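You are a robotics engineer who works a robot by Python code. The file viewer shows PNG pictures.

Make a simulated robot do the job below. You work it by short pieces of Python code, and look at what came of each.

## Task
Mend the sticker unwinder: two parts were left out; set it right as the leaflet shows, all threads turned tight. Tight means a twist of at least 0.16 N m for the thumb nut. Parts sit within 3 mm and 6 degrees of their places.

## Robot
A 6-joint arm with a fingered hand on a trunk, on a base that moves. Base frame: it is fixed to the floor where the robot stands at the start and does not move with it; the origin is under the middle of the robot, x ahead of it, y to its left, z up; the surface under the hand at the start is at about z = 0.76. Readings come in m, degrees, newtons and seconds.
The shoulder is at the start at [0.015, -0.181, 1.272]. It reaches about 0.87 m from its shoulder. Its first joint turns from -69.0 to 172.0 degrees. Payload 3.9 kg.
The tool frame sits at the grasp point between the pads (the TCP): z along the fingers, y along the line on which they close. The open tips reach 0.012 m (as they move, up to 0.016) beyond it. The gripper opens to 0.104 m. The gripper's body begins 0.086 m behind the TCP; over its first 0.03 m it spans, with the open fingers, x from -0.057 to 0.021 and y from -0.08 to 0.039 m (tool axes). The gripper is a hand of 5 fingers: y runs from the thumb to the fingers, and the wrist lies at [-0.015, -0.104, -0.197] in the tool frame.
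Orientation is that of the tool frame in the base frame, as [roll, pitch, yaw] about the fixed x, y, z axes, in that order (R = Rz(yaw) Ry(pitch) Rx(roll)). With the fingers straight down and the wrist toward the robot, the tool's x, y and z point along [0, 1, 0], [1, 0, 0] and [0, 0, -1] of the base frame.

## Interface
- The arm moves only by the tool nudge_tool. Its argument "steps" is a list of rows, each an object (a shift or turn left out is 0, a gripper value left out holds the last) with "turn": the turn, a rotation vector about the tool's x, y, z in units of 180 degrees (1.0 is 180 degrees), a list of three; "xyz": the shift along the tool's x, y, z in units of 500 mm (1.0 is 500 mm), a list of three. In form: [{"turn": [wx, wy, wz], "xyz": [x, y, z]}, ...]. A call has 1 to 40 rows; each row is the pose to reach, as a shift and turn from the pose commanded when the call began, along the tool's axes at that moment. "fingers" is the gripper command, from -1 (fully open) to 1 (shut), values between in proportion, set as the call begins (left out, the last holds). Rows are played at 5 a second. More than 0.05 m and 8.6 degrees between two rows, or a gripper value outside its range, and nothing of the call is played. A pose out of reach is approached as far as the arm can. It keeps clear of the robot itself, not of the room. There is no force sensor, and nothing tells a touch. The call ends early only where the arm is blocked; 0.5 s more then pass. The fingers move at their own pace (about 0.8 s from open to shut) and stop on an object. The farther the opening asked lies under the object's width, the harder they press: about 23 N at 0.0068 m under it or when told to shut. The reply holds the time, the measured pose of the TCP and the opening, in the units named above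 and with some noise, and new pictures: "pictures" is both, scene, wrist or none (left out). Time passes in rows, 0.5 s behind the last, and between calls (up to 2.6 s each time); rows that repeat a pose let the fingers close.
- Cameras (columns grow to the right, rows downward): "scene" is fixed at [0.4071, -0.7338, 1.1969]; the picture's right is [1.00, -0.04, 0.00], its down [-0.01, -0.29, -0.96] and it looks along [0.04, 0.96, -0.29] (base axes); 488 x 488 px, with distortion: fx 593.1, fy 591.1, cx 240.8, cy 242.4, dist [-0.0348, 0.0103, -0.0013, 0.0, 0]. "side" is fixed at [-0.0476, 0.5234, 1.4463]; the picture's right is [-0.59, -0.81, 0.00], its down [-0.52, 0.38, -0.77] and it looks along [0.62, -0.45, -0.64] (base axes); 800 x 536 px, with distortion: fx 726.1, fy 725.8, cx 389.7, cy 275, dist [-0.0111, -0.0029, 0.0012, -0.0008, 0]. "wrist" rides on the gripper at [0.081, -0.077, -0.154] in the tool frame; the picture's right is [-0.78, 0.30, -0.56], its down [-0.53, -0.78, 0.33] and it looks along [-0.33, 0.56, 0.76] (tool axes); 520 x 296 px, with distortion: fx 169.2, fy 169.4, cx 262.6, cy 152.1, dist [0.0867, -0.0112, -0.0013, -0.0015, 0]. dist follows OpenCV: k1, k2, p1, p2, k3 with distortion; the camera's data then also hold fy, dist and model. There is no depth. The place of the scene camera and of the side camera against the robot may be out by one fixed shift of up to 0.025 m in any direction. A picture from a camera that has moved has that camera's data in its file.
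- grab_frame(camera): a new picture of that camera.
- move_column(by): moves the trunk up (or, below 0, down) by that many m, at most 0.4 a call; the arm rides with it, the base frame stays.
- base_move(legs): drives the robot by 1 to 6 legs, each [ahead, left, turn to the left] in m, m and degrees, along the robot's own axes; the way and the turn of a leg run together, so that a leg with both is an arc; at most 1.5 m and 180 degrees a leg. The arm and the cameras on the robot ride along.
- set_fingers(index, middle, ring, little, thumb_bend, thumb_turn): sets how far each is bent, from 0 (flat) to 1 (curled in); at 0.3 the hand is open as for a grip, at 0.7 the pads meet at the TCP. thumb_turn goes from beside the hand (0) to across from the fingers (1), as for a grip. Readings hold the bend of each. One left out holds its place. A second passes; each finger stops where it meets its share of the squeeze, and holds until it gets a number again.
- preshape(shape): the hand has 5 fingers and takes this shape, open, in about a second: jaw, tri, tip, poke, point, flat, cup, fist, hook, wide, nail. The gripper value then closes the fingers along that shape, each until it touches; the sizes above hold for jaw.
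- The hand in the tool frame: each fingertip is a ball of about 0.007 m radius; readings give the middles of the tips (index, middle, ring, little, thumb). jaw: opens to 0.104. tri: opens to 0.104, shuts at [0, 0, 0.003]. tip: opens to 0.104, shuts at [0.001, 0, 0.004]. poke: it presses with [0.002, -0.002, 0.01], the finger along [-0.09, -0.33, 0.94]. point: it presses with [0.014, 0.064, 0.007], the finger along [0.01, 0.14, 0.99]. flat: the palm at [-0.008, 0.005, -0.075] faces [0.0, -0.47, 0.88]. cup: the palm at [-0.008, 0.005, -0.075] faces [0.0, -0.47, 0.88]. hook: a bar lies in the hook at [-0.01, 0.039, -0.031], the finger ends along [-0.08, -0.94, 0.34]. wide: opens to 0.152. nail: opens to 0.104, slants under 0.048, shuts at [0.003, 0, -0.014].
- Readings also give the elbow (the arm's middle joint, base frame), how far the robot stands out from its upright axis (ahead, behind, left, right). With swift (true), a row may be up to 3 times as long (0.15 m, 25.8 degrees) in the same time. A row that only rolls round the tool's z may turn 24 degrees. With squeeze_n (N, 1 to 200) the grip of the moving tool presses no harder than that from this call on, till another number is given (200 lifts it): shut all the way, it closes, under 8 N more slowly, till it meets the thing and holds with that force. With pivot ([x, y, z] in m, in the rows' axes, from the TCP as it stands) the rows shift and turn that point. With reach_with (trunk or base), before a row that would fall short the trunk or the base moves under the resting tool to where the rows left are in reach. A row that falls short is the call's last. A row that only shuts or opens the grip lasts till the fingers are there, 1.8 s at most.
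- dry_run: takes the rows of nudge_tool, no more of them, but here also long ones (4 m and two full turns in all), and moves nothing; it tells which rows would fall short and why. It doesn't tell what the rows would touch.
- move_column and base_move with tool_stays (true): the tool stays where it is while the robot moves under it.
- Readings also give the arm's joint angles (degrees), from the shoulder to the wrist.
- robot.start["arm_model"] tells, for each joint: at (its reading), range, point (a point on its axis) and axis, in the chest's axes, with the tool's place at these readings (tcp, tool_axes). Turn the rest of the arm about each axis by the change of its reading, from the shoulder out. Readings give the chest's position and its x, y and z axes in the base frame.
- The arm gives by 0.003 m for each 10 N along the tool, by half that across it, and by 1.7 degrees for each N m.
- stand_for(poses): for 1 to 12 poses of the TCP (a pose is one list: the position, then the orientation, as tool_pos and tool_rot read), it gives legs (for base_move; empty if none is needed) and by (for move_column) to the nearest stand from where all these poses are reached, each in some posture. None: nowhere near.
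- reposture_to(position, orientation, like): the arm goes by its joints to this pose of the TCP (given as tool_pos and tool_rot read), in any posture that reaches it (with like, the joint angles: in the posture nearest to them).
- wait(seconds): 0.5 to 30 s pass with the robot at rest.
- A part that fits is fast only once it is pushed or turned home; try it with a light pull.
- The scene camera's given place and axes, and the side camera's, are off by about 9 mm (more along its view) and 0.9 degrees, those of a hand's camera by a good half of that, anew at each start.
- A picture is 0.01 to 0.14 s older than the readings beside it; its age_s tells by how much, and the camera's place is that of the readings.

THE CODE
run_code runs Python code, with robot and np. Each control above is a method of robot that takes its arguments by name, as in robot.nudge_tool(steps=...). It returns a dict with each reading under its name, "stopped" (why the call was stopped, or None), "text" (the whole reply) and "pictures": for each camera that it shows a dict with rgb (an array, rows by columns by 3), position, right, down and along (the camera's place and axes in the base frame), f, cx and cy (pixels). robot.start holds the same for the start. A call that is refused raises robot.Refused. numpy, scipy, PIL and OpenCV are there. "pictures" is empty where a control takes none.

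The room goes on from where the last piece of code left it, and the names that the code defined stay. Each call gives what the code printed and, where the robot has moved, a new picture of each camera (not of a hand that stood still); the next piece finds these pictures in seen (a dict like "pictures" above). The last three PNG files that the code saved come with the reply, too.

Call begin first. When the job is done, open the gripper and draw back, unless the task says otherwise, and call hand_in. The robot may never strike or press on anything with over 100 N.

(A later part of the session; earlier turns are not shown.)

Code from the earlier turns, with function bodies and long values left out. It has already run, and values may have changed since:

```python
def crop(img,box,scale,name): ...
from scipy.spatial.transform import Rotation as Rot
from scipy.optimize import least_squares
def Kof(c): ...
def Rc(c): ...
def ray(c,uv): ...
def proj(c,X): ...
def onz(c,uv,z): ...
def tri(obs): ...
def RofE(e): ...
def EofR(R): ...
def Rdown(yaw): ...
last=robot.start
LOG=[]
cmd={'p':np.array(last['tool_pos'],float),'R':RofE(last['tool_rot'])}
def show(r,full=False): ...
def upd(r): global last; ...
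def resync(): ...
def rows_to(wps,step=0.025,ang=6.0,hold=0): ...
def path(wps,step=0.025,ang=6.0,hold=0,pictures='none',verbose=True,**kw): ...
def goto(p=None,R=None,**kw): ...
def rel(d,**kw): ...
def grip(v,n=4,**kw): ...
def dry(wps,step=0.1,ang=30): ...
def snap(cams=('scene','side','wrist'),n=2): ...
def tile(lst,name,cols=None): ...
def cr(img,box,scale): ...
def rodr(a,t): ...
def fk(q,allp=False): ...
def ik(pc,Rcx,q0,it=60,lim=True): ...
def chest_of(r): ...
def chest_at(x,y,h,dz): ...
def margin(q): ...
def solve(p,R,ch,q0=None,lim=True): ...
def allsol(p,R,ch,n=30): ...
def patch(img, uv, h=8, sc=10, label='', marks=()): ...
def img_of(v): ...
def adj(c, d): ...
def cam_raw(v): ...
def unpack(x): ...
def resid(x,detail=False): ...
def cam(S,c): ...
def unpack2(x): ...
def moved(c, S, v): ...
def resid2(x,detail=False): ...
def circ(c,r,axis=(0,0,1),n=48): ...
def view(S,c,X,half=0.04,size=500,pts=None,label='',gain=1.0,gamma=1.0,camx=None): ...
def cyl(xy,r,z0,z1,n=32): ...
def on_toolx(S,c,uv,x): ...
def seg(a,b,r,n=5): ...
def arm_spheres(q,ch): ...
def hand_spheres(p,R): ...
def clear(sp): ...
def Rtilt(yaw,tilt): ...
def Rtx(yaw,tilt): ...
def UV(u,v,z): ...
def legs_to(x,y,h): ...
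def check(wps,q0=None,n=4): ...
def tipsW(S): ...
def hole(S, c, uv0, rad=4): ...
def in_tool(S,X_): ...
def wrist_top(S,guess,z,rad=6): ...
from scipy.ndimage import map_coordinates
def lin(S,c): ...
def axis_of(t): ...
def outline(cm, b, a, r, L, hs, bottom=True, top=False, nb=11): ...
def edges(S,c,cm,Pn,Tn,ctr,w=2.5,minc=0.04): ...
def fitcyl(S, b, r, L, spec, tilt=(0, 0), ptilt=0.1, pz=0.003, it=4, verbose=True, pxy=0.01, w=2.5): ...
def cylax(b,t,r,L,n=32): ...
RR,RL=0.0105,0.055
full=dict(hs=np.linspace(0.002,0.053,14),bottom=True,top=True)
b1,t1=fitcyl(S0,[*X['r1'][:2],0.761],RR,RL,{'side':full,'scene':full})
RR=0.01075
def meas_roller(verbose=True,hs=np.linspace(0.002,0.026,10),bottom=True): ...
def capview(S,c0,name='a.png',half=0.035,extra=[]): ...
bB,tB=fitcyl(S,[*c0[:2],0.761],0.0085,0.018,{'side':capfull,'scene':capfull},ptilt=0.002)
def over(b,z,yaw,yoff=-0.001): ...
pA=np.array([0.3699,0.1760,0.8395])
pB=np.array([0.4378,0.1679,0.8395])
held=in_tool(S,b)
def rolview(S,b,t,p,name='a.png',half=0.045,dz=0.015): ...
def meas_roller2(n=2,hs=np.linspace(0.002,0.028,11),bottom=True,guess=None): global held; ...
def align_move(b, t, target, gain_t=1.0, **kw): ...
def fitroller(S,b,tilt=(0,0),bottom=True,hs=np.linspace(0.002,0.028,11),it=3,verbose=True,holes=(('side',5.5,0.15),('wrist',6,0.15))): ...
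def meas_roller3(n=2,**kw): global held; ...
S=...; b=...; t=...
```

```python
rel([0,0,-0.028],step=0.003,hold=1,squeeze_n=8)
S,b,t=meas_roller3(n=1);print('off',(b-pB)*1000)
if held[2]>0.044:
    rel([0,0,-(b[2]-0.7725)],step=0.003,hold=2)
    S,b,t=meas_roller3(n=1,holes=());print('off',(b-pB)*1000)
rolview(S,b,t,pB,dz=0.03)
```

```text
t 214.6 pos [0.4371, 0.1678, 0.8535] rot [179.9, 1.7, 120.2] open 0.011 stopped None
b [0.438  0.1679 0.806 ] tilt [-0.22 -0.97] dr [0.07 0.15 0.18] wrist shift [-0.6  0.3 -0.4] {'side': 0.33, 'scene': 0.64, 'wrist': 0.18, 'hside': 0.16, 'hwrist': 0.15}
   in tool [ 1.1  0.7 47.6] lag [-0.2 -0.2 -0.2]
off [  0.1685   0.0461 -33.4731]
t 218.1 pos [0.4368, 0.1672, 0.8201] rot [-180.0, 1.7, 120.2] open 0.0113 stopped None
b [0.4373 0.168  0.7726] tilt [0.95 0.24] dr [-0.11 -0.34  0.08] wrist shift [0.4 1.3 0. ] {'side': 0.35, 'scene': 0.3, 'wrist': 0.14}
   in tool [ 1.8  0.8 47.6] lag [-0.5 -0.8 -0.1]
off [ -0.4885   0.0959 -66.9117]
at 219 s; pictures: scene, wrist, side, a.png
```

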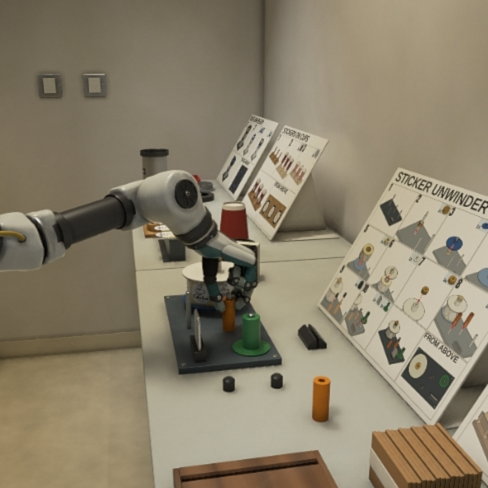

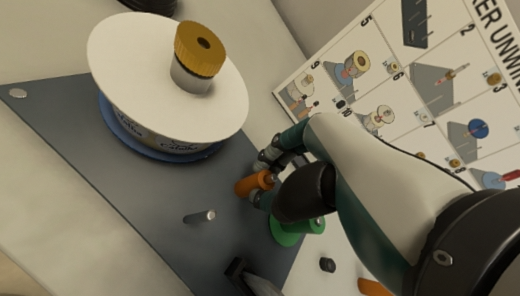

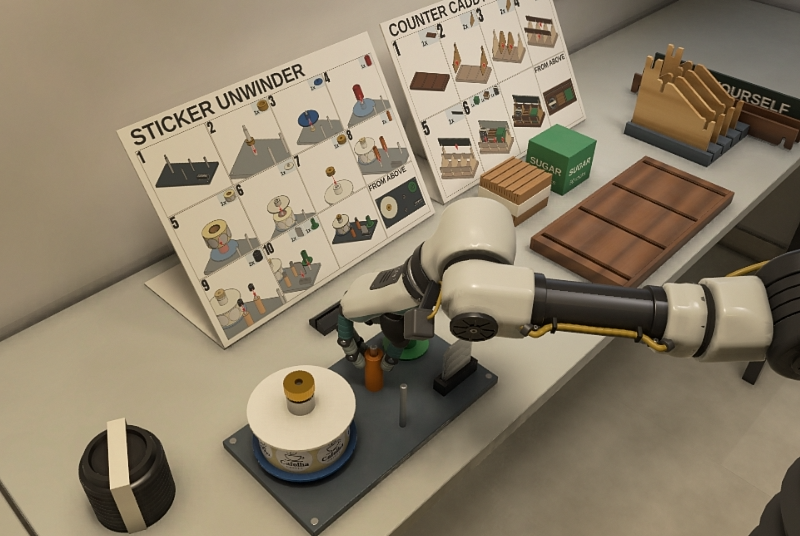

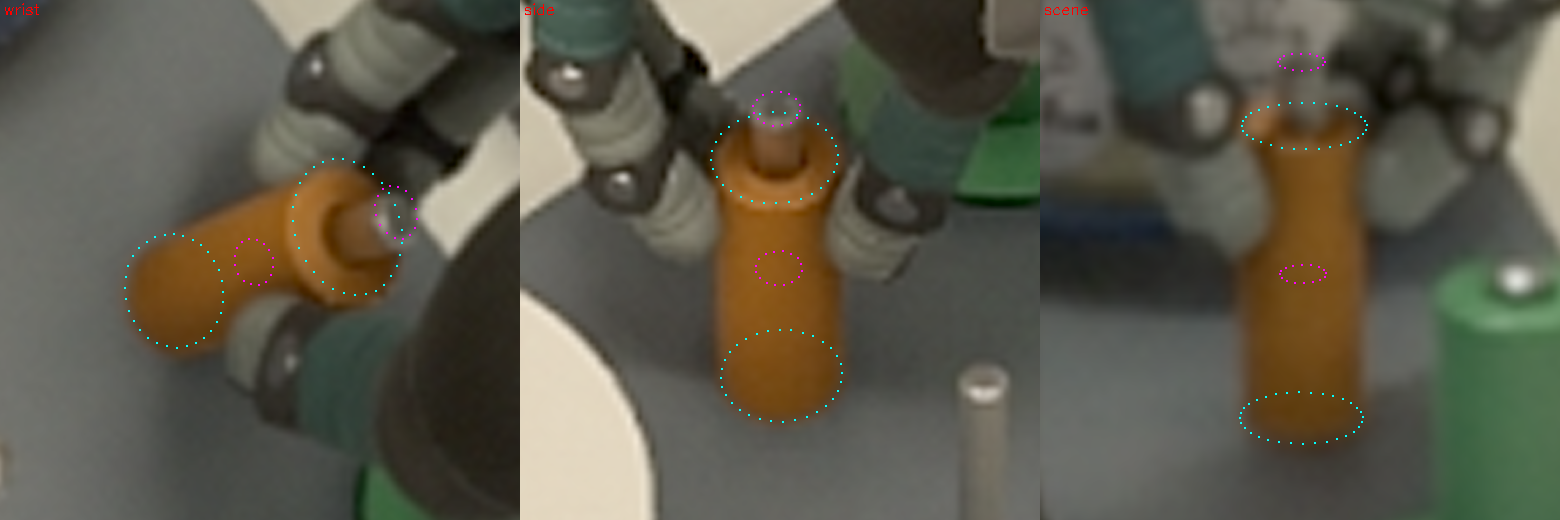

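```python
rel([0,0,-0.0015],step=0.002,hold=1)
grip(0.6,n=4);grip(0.3,n=4)
rel([0,0,0.06],step=0.01,hold=0)
w=[(np.array([0.52,0.03,0.88]),Rdown(110)),over(b1,0.86,105)];check(w)
path(w,step=0.02,hold=1,fingers=0.25)
S=snap()
fitcyl(S,[*pB[:2],0.7715],RR,RL,{'side':dict(full,top=False),'scene':dict(full,top=False)},ptilt=0.01)
b1,t1=fitcyl(S,[*b1[:2],0.761],RR,RL,{'side':dict(full,top=False),'scene':dict(full,top=False)},ptilt=0.005)
tile([view(S,c,b1+[0,0,0.045],half=0.05,size=520,pts=[cylax(b1,(0,0),RR,RL),tipsW(S)],gamma=0.7) for c in('wrist','side','scene')],'a.png',3)
```

```text
t 219.3 pos [0.4364, 0.1677, 0.8189] rot [179.9, 1.7, 120.2] open 0.0116 stopped None
t 221.1 pos [0.4366, 0.168, 0.8193] rot [179.9, 1.7, 120.2] open 0.0183 stopped None
t 226.9 pos [0.4366, 0.168, 0.8193] rot [179.9, 1.7, 120.2] open 0.0322 stopped None
t 228.7 pos [0.4369, 0.1674, 0.8785] rot [179.9, 1.7, 120.2] open 0.0322 stopped None
[0.52 0.03 0.88] True 45 [ -6  46   0  94  23 -56  40] {'leaf': 0.138, 'wall': 0.307, 'lids': 0.227, 'unw': 0.079, 'table': 0.106}
[ 0.55  -0.088  0.86 ] True 44 [-22  62   0  85  33 -36  50] {'leaf': 0.121, 'wall': 0.295, 'lids': 0.359, 'unw': 0.22, 'table': 0.087}
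every row is in reach
t 233.3 pos [0.5501, -0.0885, 0.8599] rot [180.0, 0.3, 105.2] open 0.0362 stopped None
fit b [0.4371 0.1683 0.7715] tilt deg [ 0.49 -0.38] dr mm [ 0.01 -0.14] {'side': (39, 0.13), 'scene': (39, 0.2)}
fit b [ 0.5488 -0.0882  0.7609] tilt deg [-0.13  0.21] dr mm [ 0.11 -0.09] {'side': (39, 0.06), 'scene': (39, 0.07)}
at 234 s; pictures: scene, wrist, side, a.png
```

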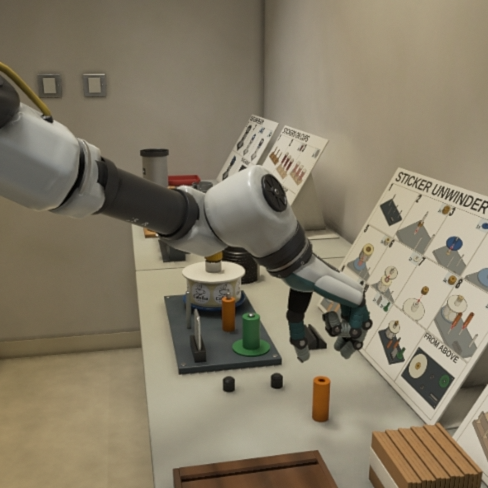

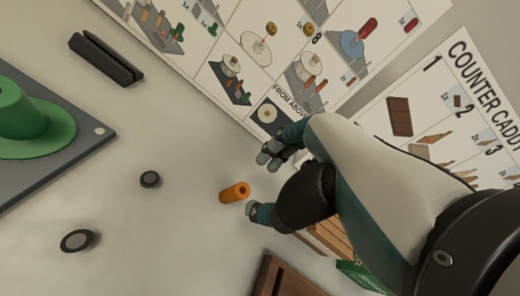

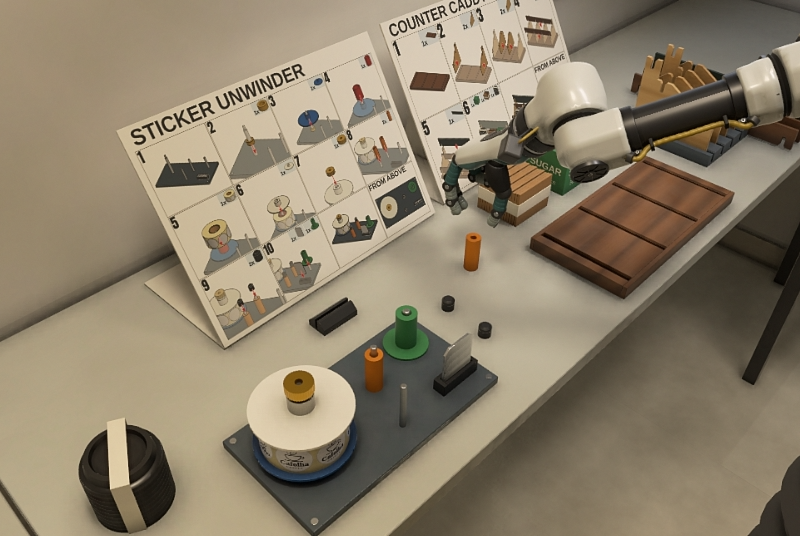

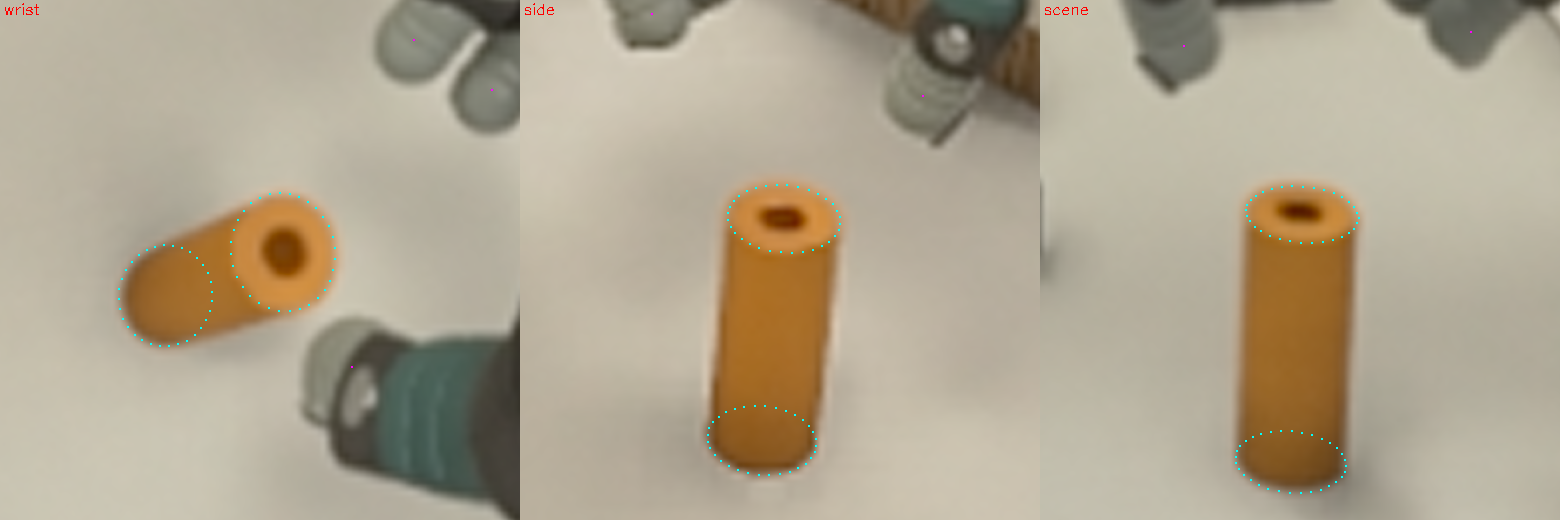

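```python
goto(*over(b1,0.822,105),step=0.01,hold=2)
S=snap()
pt,u=wrist_top(S,b1+[0,0,0.055],0.816);print('wrist',in_tool(S,pt),'fixed',in_tool(S,b1+[0,0,0.055]))
tile([view(S,c,b1+[0,0,0.045],half=0.04,size=520,pts=[cylax(b1,(0,0),RR,RL),tipsW(S)],gamma=0.7) for c in('wrist','side','scene')],'a.png',3)
```

```text
t 235.6 pos [0.5492, -0.0889, 0.8206] rot [180.0, 0.2, 105.2] open 0.0362 stopped None
wrist [ 0.0005 -0.0006  0.0048] fixed [ 0.0009 -0.0003  0.0048]
at 237 s; pictures: scene, wrist, side, a.png
```

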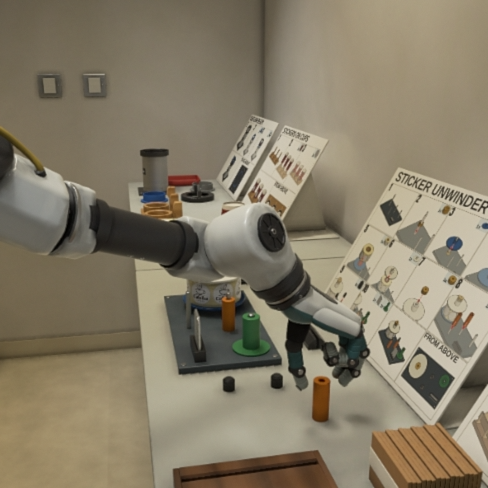

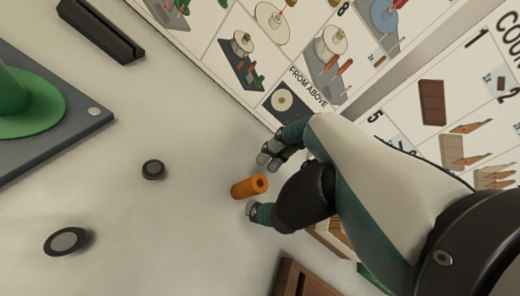

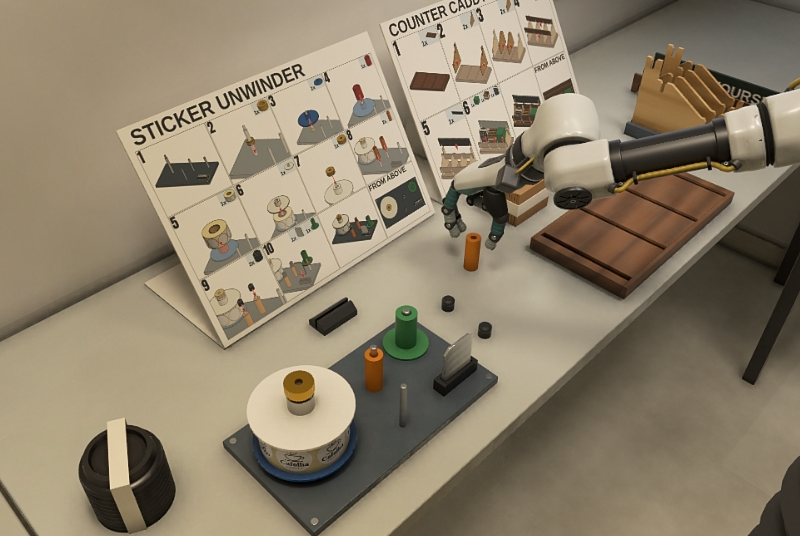

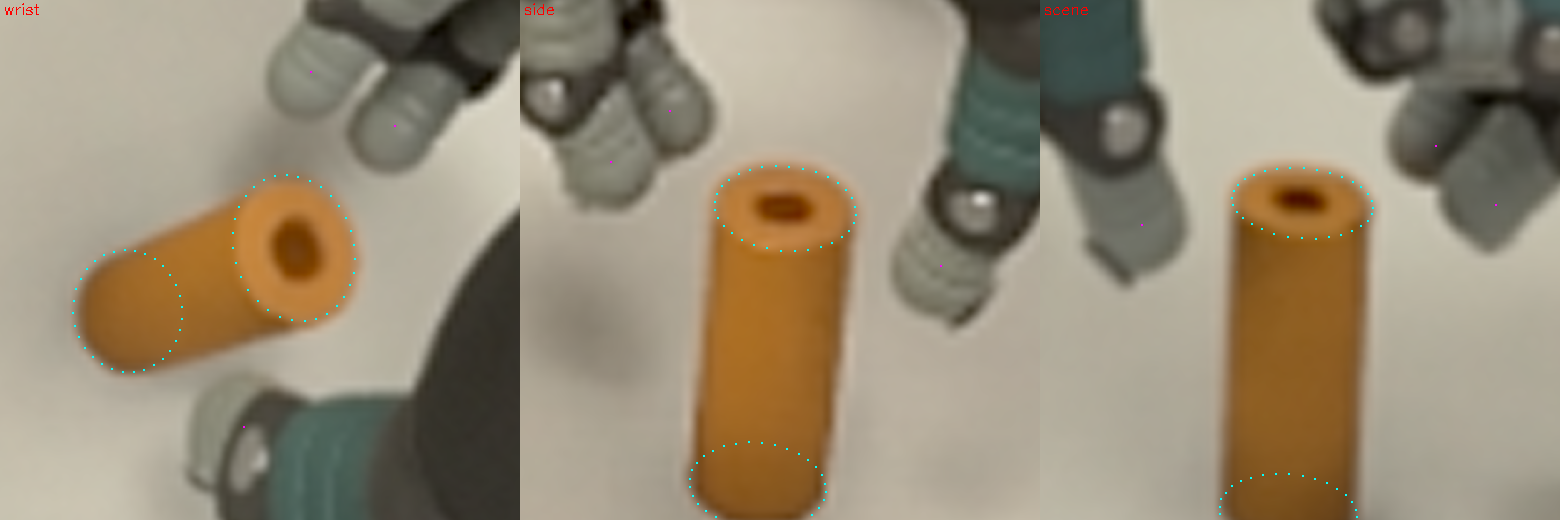

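```python
goto(cmd['p']+cmd['R']@[0.0005,0.0002,0.0125],step=0.005,hold=2)
r=grip(1.0,n=8,squeeze_n=7)
r=grip(1.0,n=3,squeeze_n=12);show(r,True)
rel([0,0,0.02],step=0.006,hold=1)
held=np.array([0,-0.001,0.048])
S,b,t=meas_roller3()
R=Rdown(115)
w=[(np.r_[cmd['p'][:2],0.87],cmd['R']),(np.array([0.51,0.02,0.905]),Rdown(110)),(pA+[0,0,0.02]-R@held,R),(pA+[0,0,0.012]-R@held,R)];check(w)
path(w,step=0.015,hold=2)
S,b,t=meas_roller3();print('off',(b-pA)*1000)
rolview(S,b,t,pA)
```

```text
t 237.7 pos [0.5497, -0.0881, 0.8089] rot [180.0, 0.2, 105.2] open 0.0362 stopped None
t 240.3 pos [0.5497, -0.0881, 0.8088] rot [180.0, 0.2, 105.2] open 0.0134 stopped None
t 241.0 pos [0.5497, -0.0881, 0.8088] rot [180.0, 0.2, 105.2] open 0.0134 stopped None
t 241.0 pos [0.5497, -0.0881, 0.8088] rot [180.0, 0.2, 105.2] open 0.0134 stopped None
  tips [[0.0093, 0.0141, 0.0041], [-0.0084, 0.014, 0.0045], [-0.0251, -0.0048, -0.0648], [-0.0377, -0.0054, -0.0714], [-0.0013, -0.0133, 0.0025]] 
  bend [0.65, 0.65, 1.0, 1.0, 0.65, 1.0] joints [-13.8, 51.0, 0.0, 77.4, 29.4, -36.1, 39.8] elbow [0.1766, -0.2444, 1.1164]
t 242.3 pos [0.5495, -0.0876, 0.8298] rot [179.9, 0.2, 105.2] open 0.0128 stopped None
b [ 0.5481 -0.088   0.7826] tilt [1.07 0.54] dr [ 0.08 -0.12 -0.06] wrist shift [0.5 0.3 0.6] {'side': 0.18, 'scene': 0.22, 'wrist': 0.3, 'hside': 3.45, 'hwrist': 0.26}
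   in tool [-0.1 -1.6 47.2] lag [-0.2  0.1  0.3]
[ 0.55  -0.087  0.87 ] True 42 [-24  64   0  87  33 -36  54] {'leaf': 0.111, 'wall': 0.295, 'lids': 0.417, 'unw': 0.263, 'table': 0.067}
[0.51  0.02  0.905] True 43 [-12  54   0 101  26 -57  47] {'leaf': 0.134, 'wall': 0.3, 'lids': 0.354, 'unw': 0.209, 'table': 0.106}
[0.371 0.177 0.907] True 32 [  1  10   0 112  -7 -80  26] {'leaf': 0.184, 'wall': 0.347, 'lids': 0.205, 'unw': 0.056, 'table': 0.132}
[0.371 0.177 0.899] True 32 [  1   9   0 111  -7 -78  27] {'leaf': 0.252, 'wall': 0.434, 'lids': 0.202, 'unw': 0.049, 'table': 0.126}
every row is in reach
t 249.0 pos [0.3702, 0.1749, 0.8979] rot [180.0, -0.1, 115.0] open 0.0133 stopped None
b [0.3705 0.1754 0.8501] tilt [ 1.64 -0.55] dr [ 0.16 -0.27  0.27] wrist shift [ 0.3  0.1 -0.4] {'side': 0.75, 'scene': 0.57, 'wrist': 0.16, 'hside': 0.33, 'hwrist': 0.25}
   in tool [-0.2  0.7 47.9] lag [-1.5 -1.6 -0.7]
off [ 0.6138 -0.6352 10.6474]
at 250 s; pictures: scene, wrist, side, a.png
```

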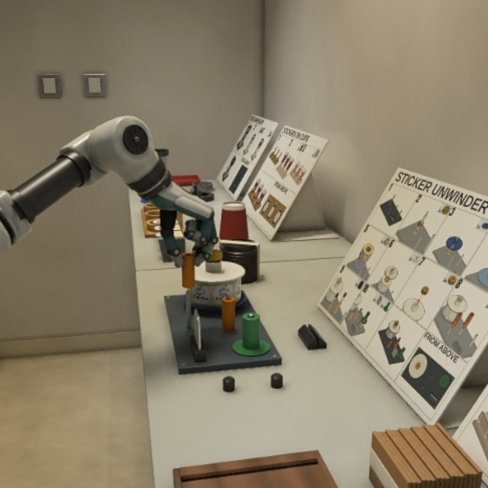

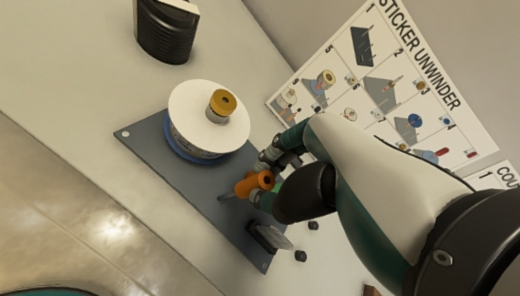

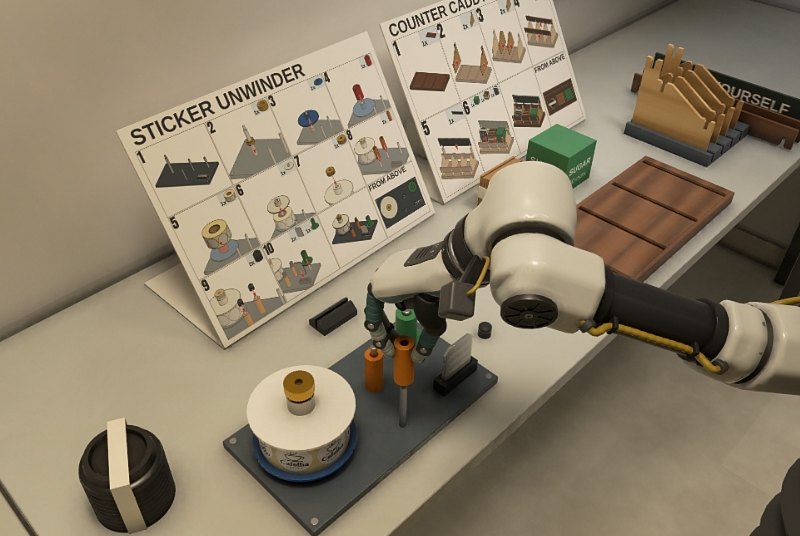

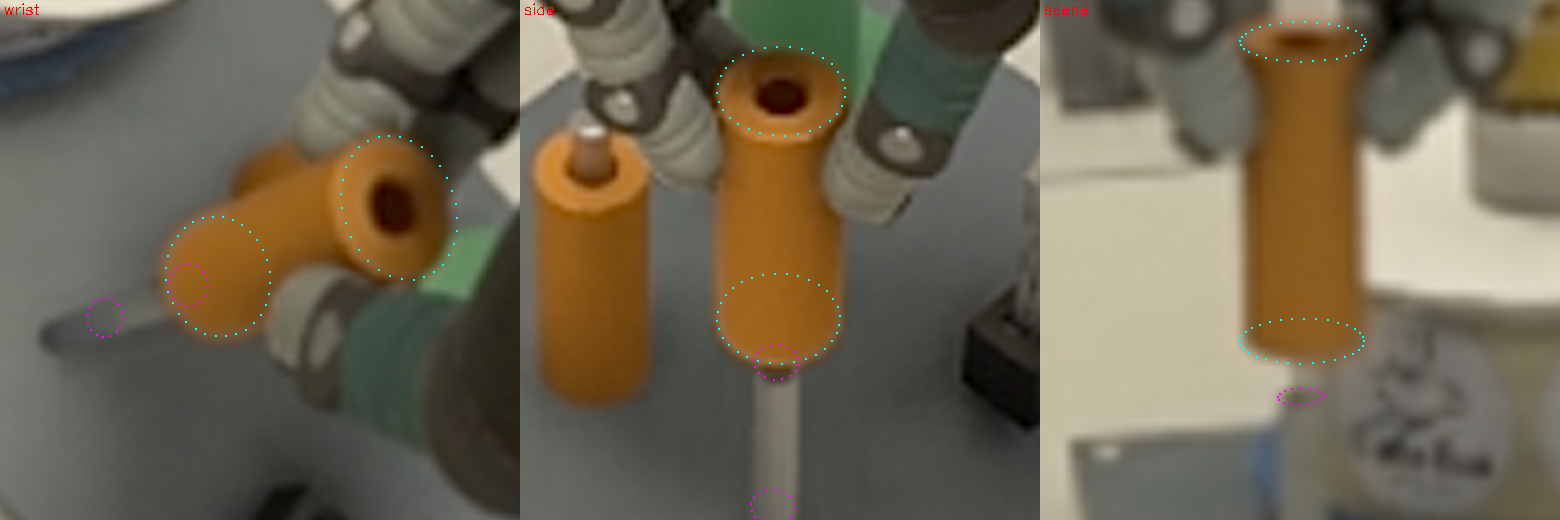

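```python
align_move(b,t,pA+[0,0,0.0025],gain_t=0.5,step=0.003,hold=3)
for k in range(3):
    S,b,t=meas_roller3(n=1);e=b-pA;print('off',e*1000)
    if np.linalg.norm(e[:2])<0.0007:break
    rel([-e[0]*0.8,-e[1]*0.8,0],hold=3)
if np.linalg.norm(e[:2])<0.0008:
    rel([-e[0]*0.6,-e[1]*0.6,-e[2]-0.005],step=0.0015,hold=1)
    S,b,t=meas_roller3(n=1);print('off',(b-pA)*1000)
rolview(S,b,t,pA)
```

```text
t 251.3 pos [0.3676, 0.1768, 0.8905] rot [179.4, 0.7, 115.0] open 0.0129 stopped None
b [0.3695 0.176  0.8426] tilt [0.59 0.25] dr [ 0.17 -0.19  0.26] wrist shift [-0.1  1.2 -1.2] {'side': 0.72, 'scene': 0.58, 'wrist': 0.15, 'hside': 0.6, 'hwrist': 0.41}
   in tool [-0.9  0.7 48. ] lag [-2.3 -0.8  0.1]
off [-0.3578  0.0057  3.1402]
t 253.4 pos [0.3687, 0.1781, 0.8825] rot [179.3, 0.7, 115.0] open 0.0131 stopped None
b [0.3699 0.1766 0.8347] tilt [1.04 0.79] dr [ 0.13 -0.24  0.31] wrist shift [ 0.4  1.1 -1.8] {'side': 0.58, 'scene': 0.68, 'wrist': 0.26, 'hside': 1.01, 'hwrist': 0.63}
   in tool [-1.3  0.1 47.6] lag [-1.6  0.4 -0.1]
off [ 0.0121  0.5643 -4.76  ]
at 254 s; pictures: scene, wrist, side, a.png
```

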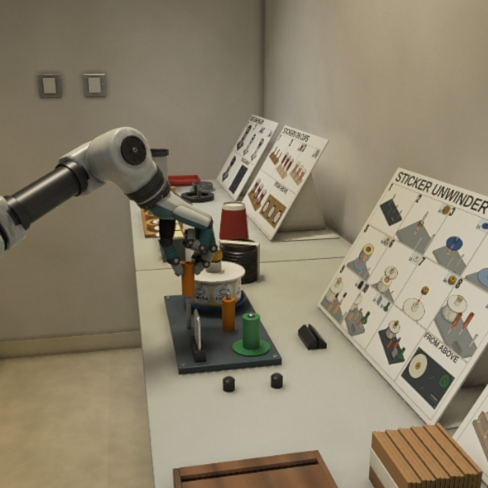

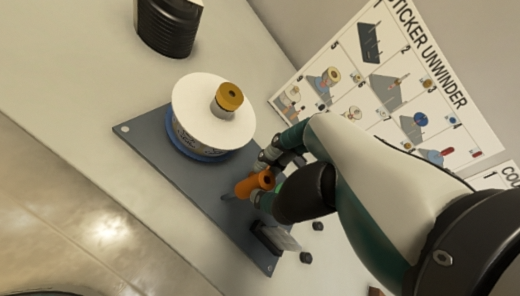

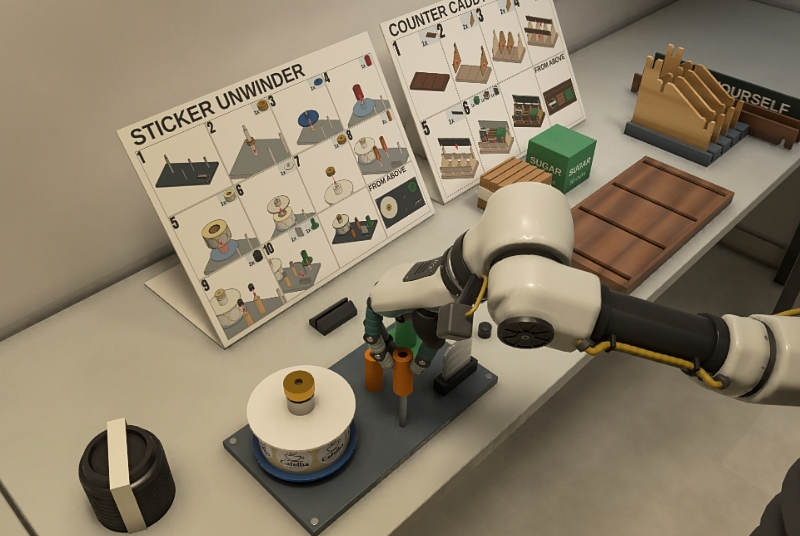

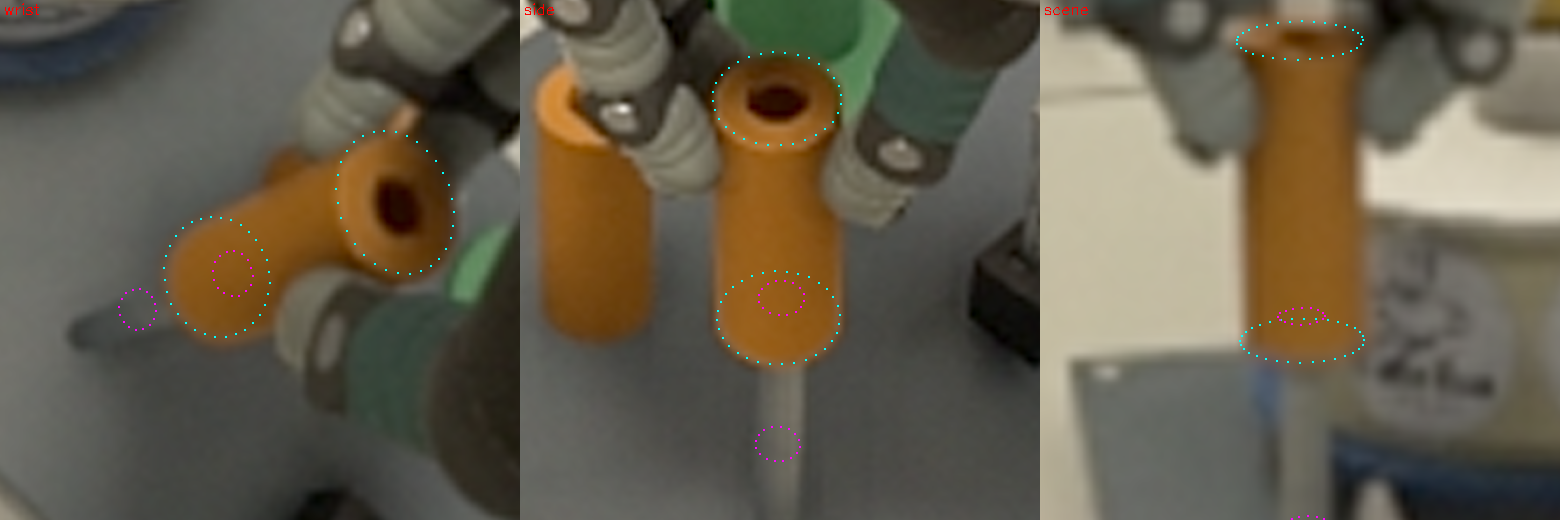

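```python
rel([-0.0003,-0.0008,-0.028],step=0.003,hold=1,squeeze_n=8)
S,b,t=meas_roller3(n=1);print('off',(b-pA)*1000)
if held[2]>0.044:
    rel([0,0,-(b[2]-0.7725)],step=0.003,hold=2)
    S,b,t=meas_roller3(n=1,holes=());print('off',(b-pA)*1000)
rolview(S,b,t,pA,dz=0.04,half=0.06)
```

```text
t 256.1 pos [0.3698, 0.1767, 0.855] rot [179.3, 0.7, 115.0] open 0.0121 stopped None
b [0.3701 0.1761 0.807 ] tilt [ 0.69 -0.3 ] dr [0.24 0.01 0.28] wrist shift [ 0.  1. -1.] {'side': 0.61, 'scene': 0.66, 'wrist': 0.2, 'hside': 1.07, 'hwrist': 0.51}
   in tool [-0.3 -0.4 47.8] lag [-0.3 -0.   0.4]
off [  0.2301   0.1176 -32.5333]
t 259.5 pos [0.3689, 0.1772, 0.8208] rot [179.4, 0.7, 115.0] open 0.0121 stopped None
b [0.3691 0.1767 0.772 ] tilt [ 0.66 -0.01] dr [ 0.02 -0.58  0.04] wrist shift [0.2 0.4 0. ] {'side': 0.42, 'scene': 0.8, 'wrist': 0.15}
   in tool [ 0.1 -0.5 48.8] lag [-1.   0.4  0.9]
off [ -0.7548   0.734  -67.4735]
at 260 s; pictures: scene, wrist, side, a.png
```

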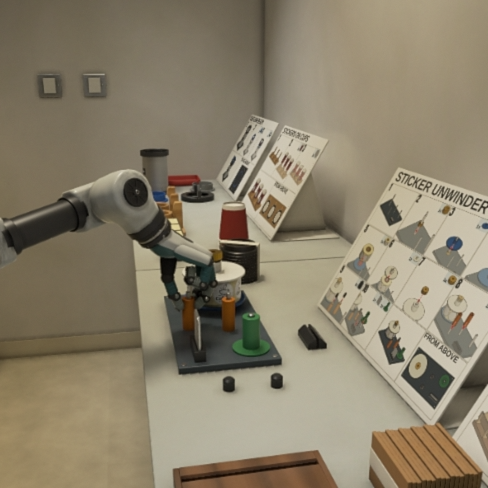

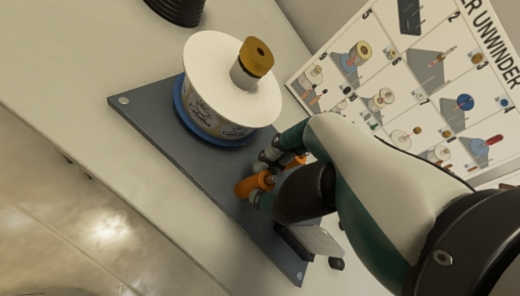

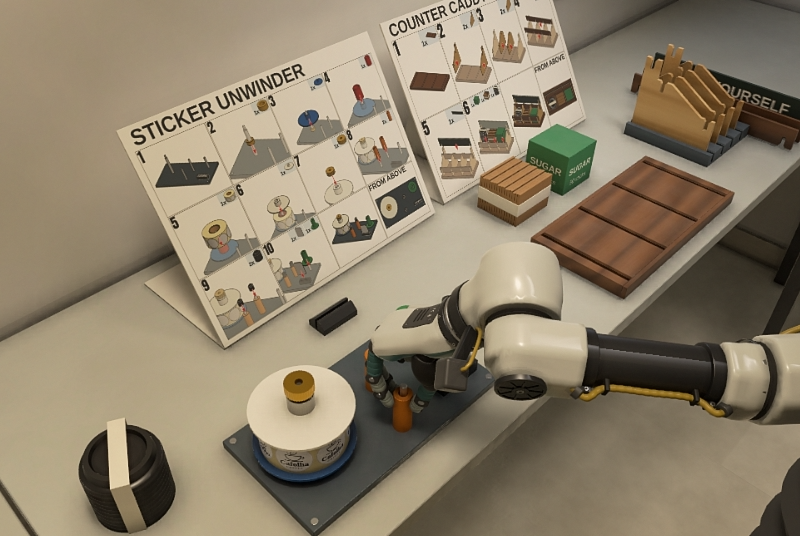

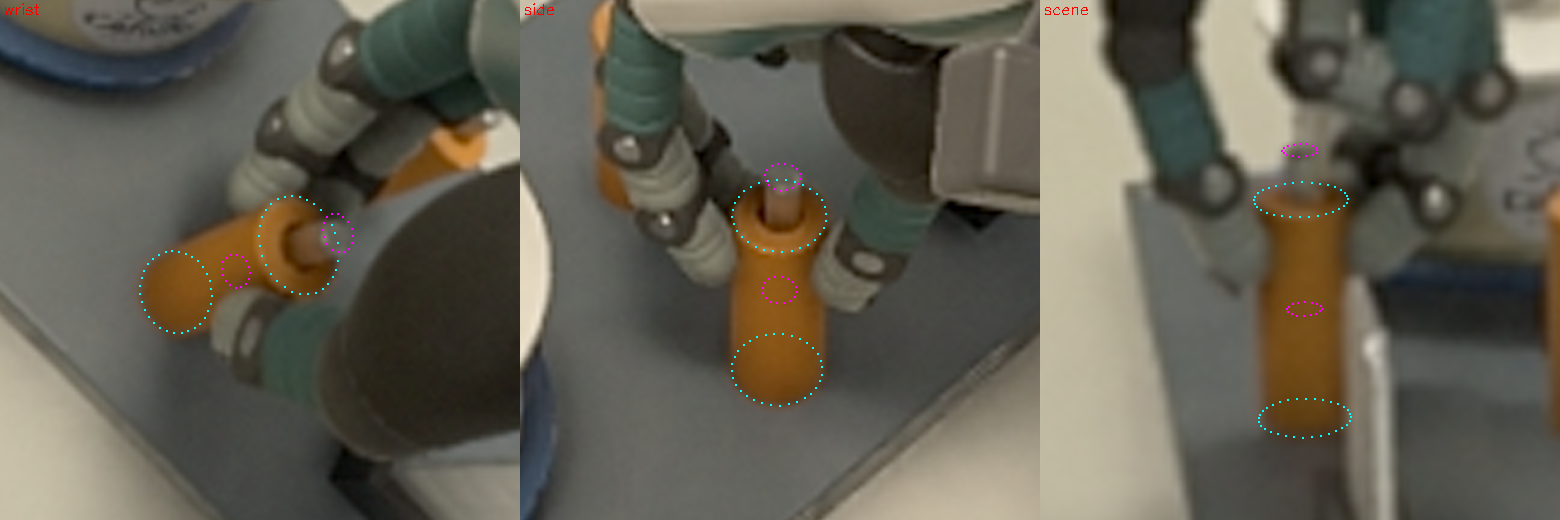

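```python
rel([0,0,-0.0008],step=0.002,hold=1)
grip(0.6,n=4);grip(0.38,n=4)
rel([0,0,0.06],step=0.01,hold=0)
w=[over(bB,0.875,115),over(bB,0.80,115)];check(w)
path(w,step=0.02,hold=2)
S=snap();SR=S
for p in(pA,pB): fitcyl(S,[*p[:2],0.7715],RR,RL,{'side':dict(full,top=False),'scene':dict(full,top=False)},ptilt=0.01)
goto(*over(bB,0.787,115),step=0.005,hold=2)
S=snap();capview(S,bB);print(in_tool(S,bB),S['p']-cmd['p'],S['tips'][[0,1,4]])
```

```text
t 260.5 pos [0.3691, 0.1776, 0.819] rot [179.3, 0.7, 115.0] open 0.0121 stopped None
t 262.2 pos [0.3692, 0.1763, 0.8182] rot [179.3, 0.7, 115.0] open 0.0201 stopped None
t 263.6 pos [0.3692, 0.1762, 0.8182] rot [179.3, 0.7, 115.0] open 0.029 stopped None
t 266.1 pos [0.3695, 0.1792, 0.8804] rot [179.4, 0.7, 115.0] open 0.029 stopped None
[ 0.502 -0.003  0.875] True 35 [-19  56   0  98  28 -46  45] {'leaf': 0.156, 'wall': 0.33, 'lids': 0.232, 'unw': 0.068, 'table': 0.102}
[ 0.502 -0.003  0.8  ] True 49 [-10  42   0  85  24 -42  31] {'leaf': 0.121, 'wall': 0.33, 'lids': 0.347, 'unw': 0.183, 'table': 0.027}
every row is in reach
t 269.9 pos [0.5022, -0.0038, 0.7998] rot [179.9, 0.0, 115.0] open 0.029 stopped None
fit b [0.37   0.1763 0.7711] tilt deg [ 0.33 -0.13] dr mm [ 0.09 -0.25] {'side': (39, 0.12), 'scene': (38, 0.34)}
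fit b [0.4372 0.1682 0.7715] tilt deg [ 0.28 -0.19] dr mm [ 0.01 -0.17] {'side': (39, 0.14), 'scene': (39, 0.23)}
t 272.0 pos [0.5013, -0.0025, 0.7869] rot [179.9, 0.0, 115.0] open 0.029 stopped None
[-0.0004 -0.0008  0.0265] [-0.0004  0.0003 -0.0001] [[ 0.0092  0.0231  0.0038]
 [-0.0083  0.0228  0.0038]
 [ 0.     -0.024   0.0031]]
at 273 s; pictures: scene, wrist, side, a.png
```

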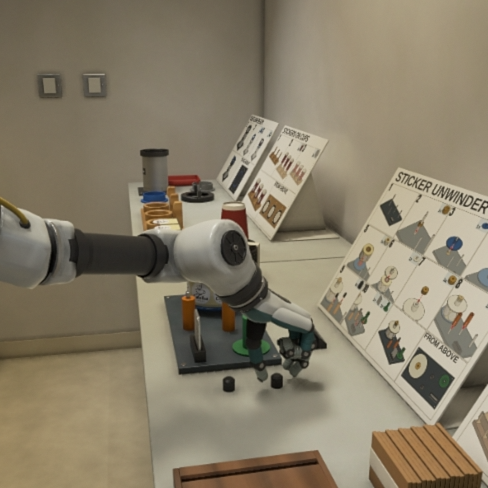

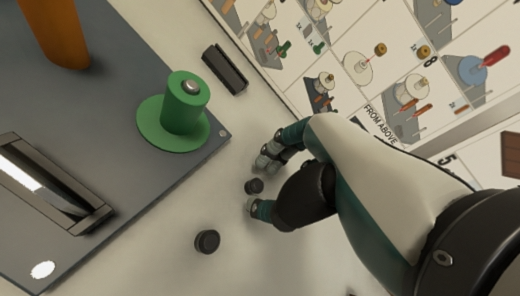

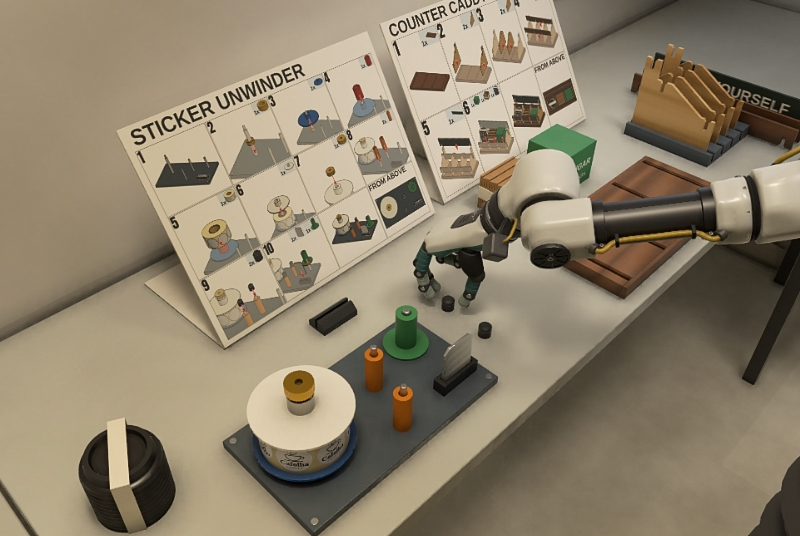

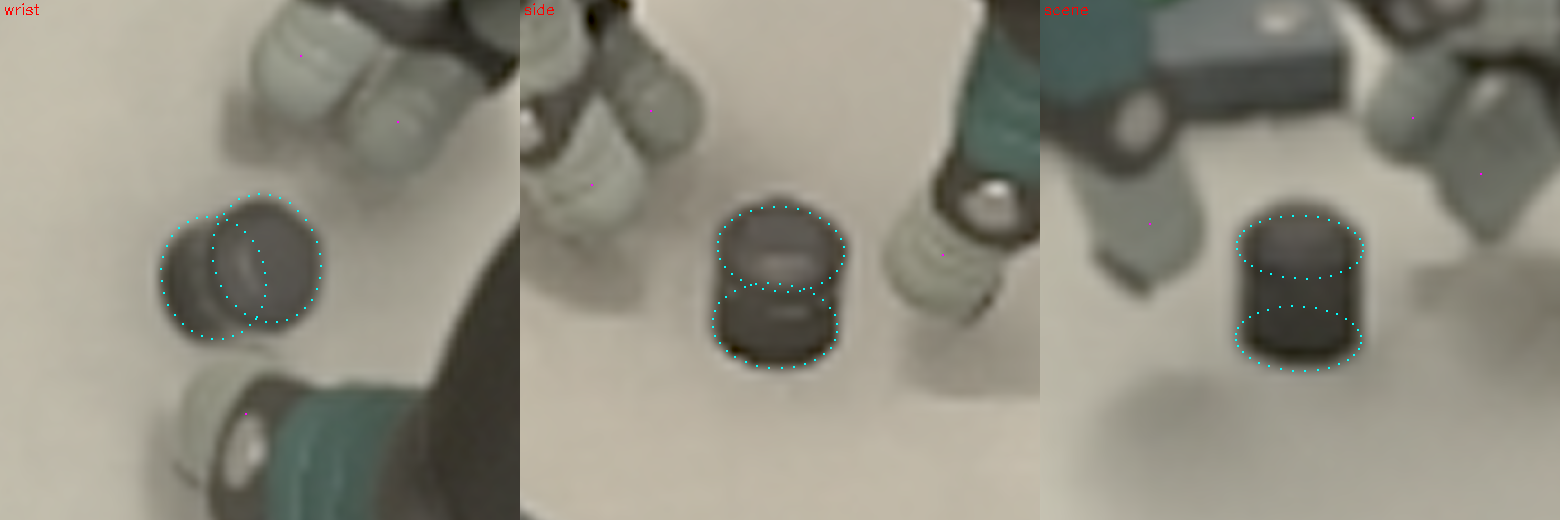

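```python
goto(cmd['p']+cmd['R']@[-0.0002,-0.0002,0.0112],step=0.004,hold=2)
r=grip(1.0,n=8,squeeze_n=6)
r=grip(1.0,n=3,squeeze_n=10);show(r,True)
S1=snap()
rel([0,0,0.02],step=0.006,hold=1)
S=snap(n=3)
c0=S['p']+S['R']@[0,-0.001,0.015]
tile([view(S1,c,bB+[0,0,0.006],half=0.03,size=520,pts=[cyl(bB,0.0085,bB[2],bB[2]+0.014),tipsW(S1)],gamma=0.7) for c in('wrist','side','scene')]+[view(S,c,c0+[0,0,0.006],half=0.03,size=520,pts=[cyl(c0,0.0085,c0[2],c0[2]+0.014),tipsW(S)],gamma=0.7) for c in('wrist','side','scene')],'a.png',3);print(c0)
```

```text
t 274.1 pos [0.5005, -0.0028, 0.7758] rot [179.9, 0.0, 115.0] open 0.029 stopped None
t 276.9 pos [0.5004, -0.0027, 0.7758] rot [179.9, 0.0, 115.0] open 0.0099 stopped None
t 277.6 pos [0.5004, -0.0028, 0.7758] rot [179.9, 0.0, 115.0] open 0.0102 stopped None
t 277.6 pos [0.5004, -0.0028, 0.7758] rot [179.9, 0.0, 115.0] open 0.0102 stopped None
  tips [[0.0088, 0.012, 0.0043], [-0.0085, 0.0128, 0.004], [-0.0253, -0.004, -0.0646], [-0.0375, -0.0058, -0.0702], [0.001, -0.0122, 0.0032]] 
  bend [0.66, 0.66, 1.0, 1.0, 0.67, 1.0] joints [-8.6, 38.6, 0.0, 80.9, 22.0, -39.9, 28.8] elbow [0.1466, -0.204, 1.0637]
t 280.0 pos [0.502, -0.0036, 0.7942] rot [179.9, 0.0, 115.0] open 0.0091 stopped None
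[ 0.5012 -0.0038  0.7792]
at 281 s; pictures: scene, wrist, side, a.png
```

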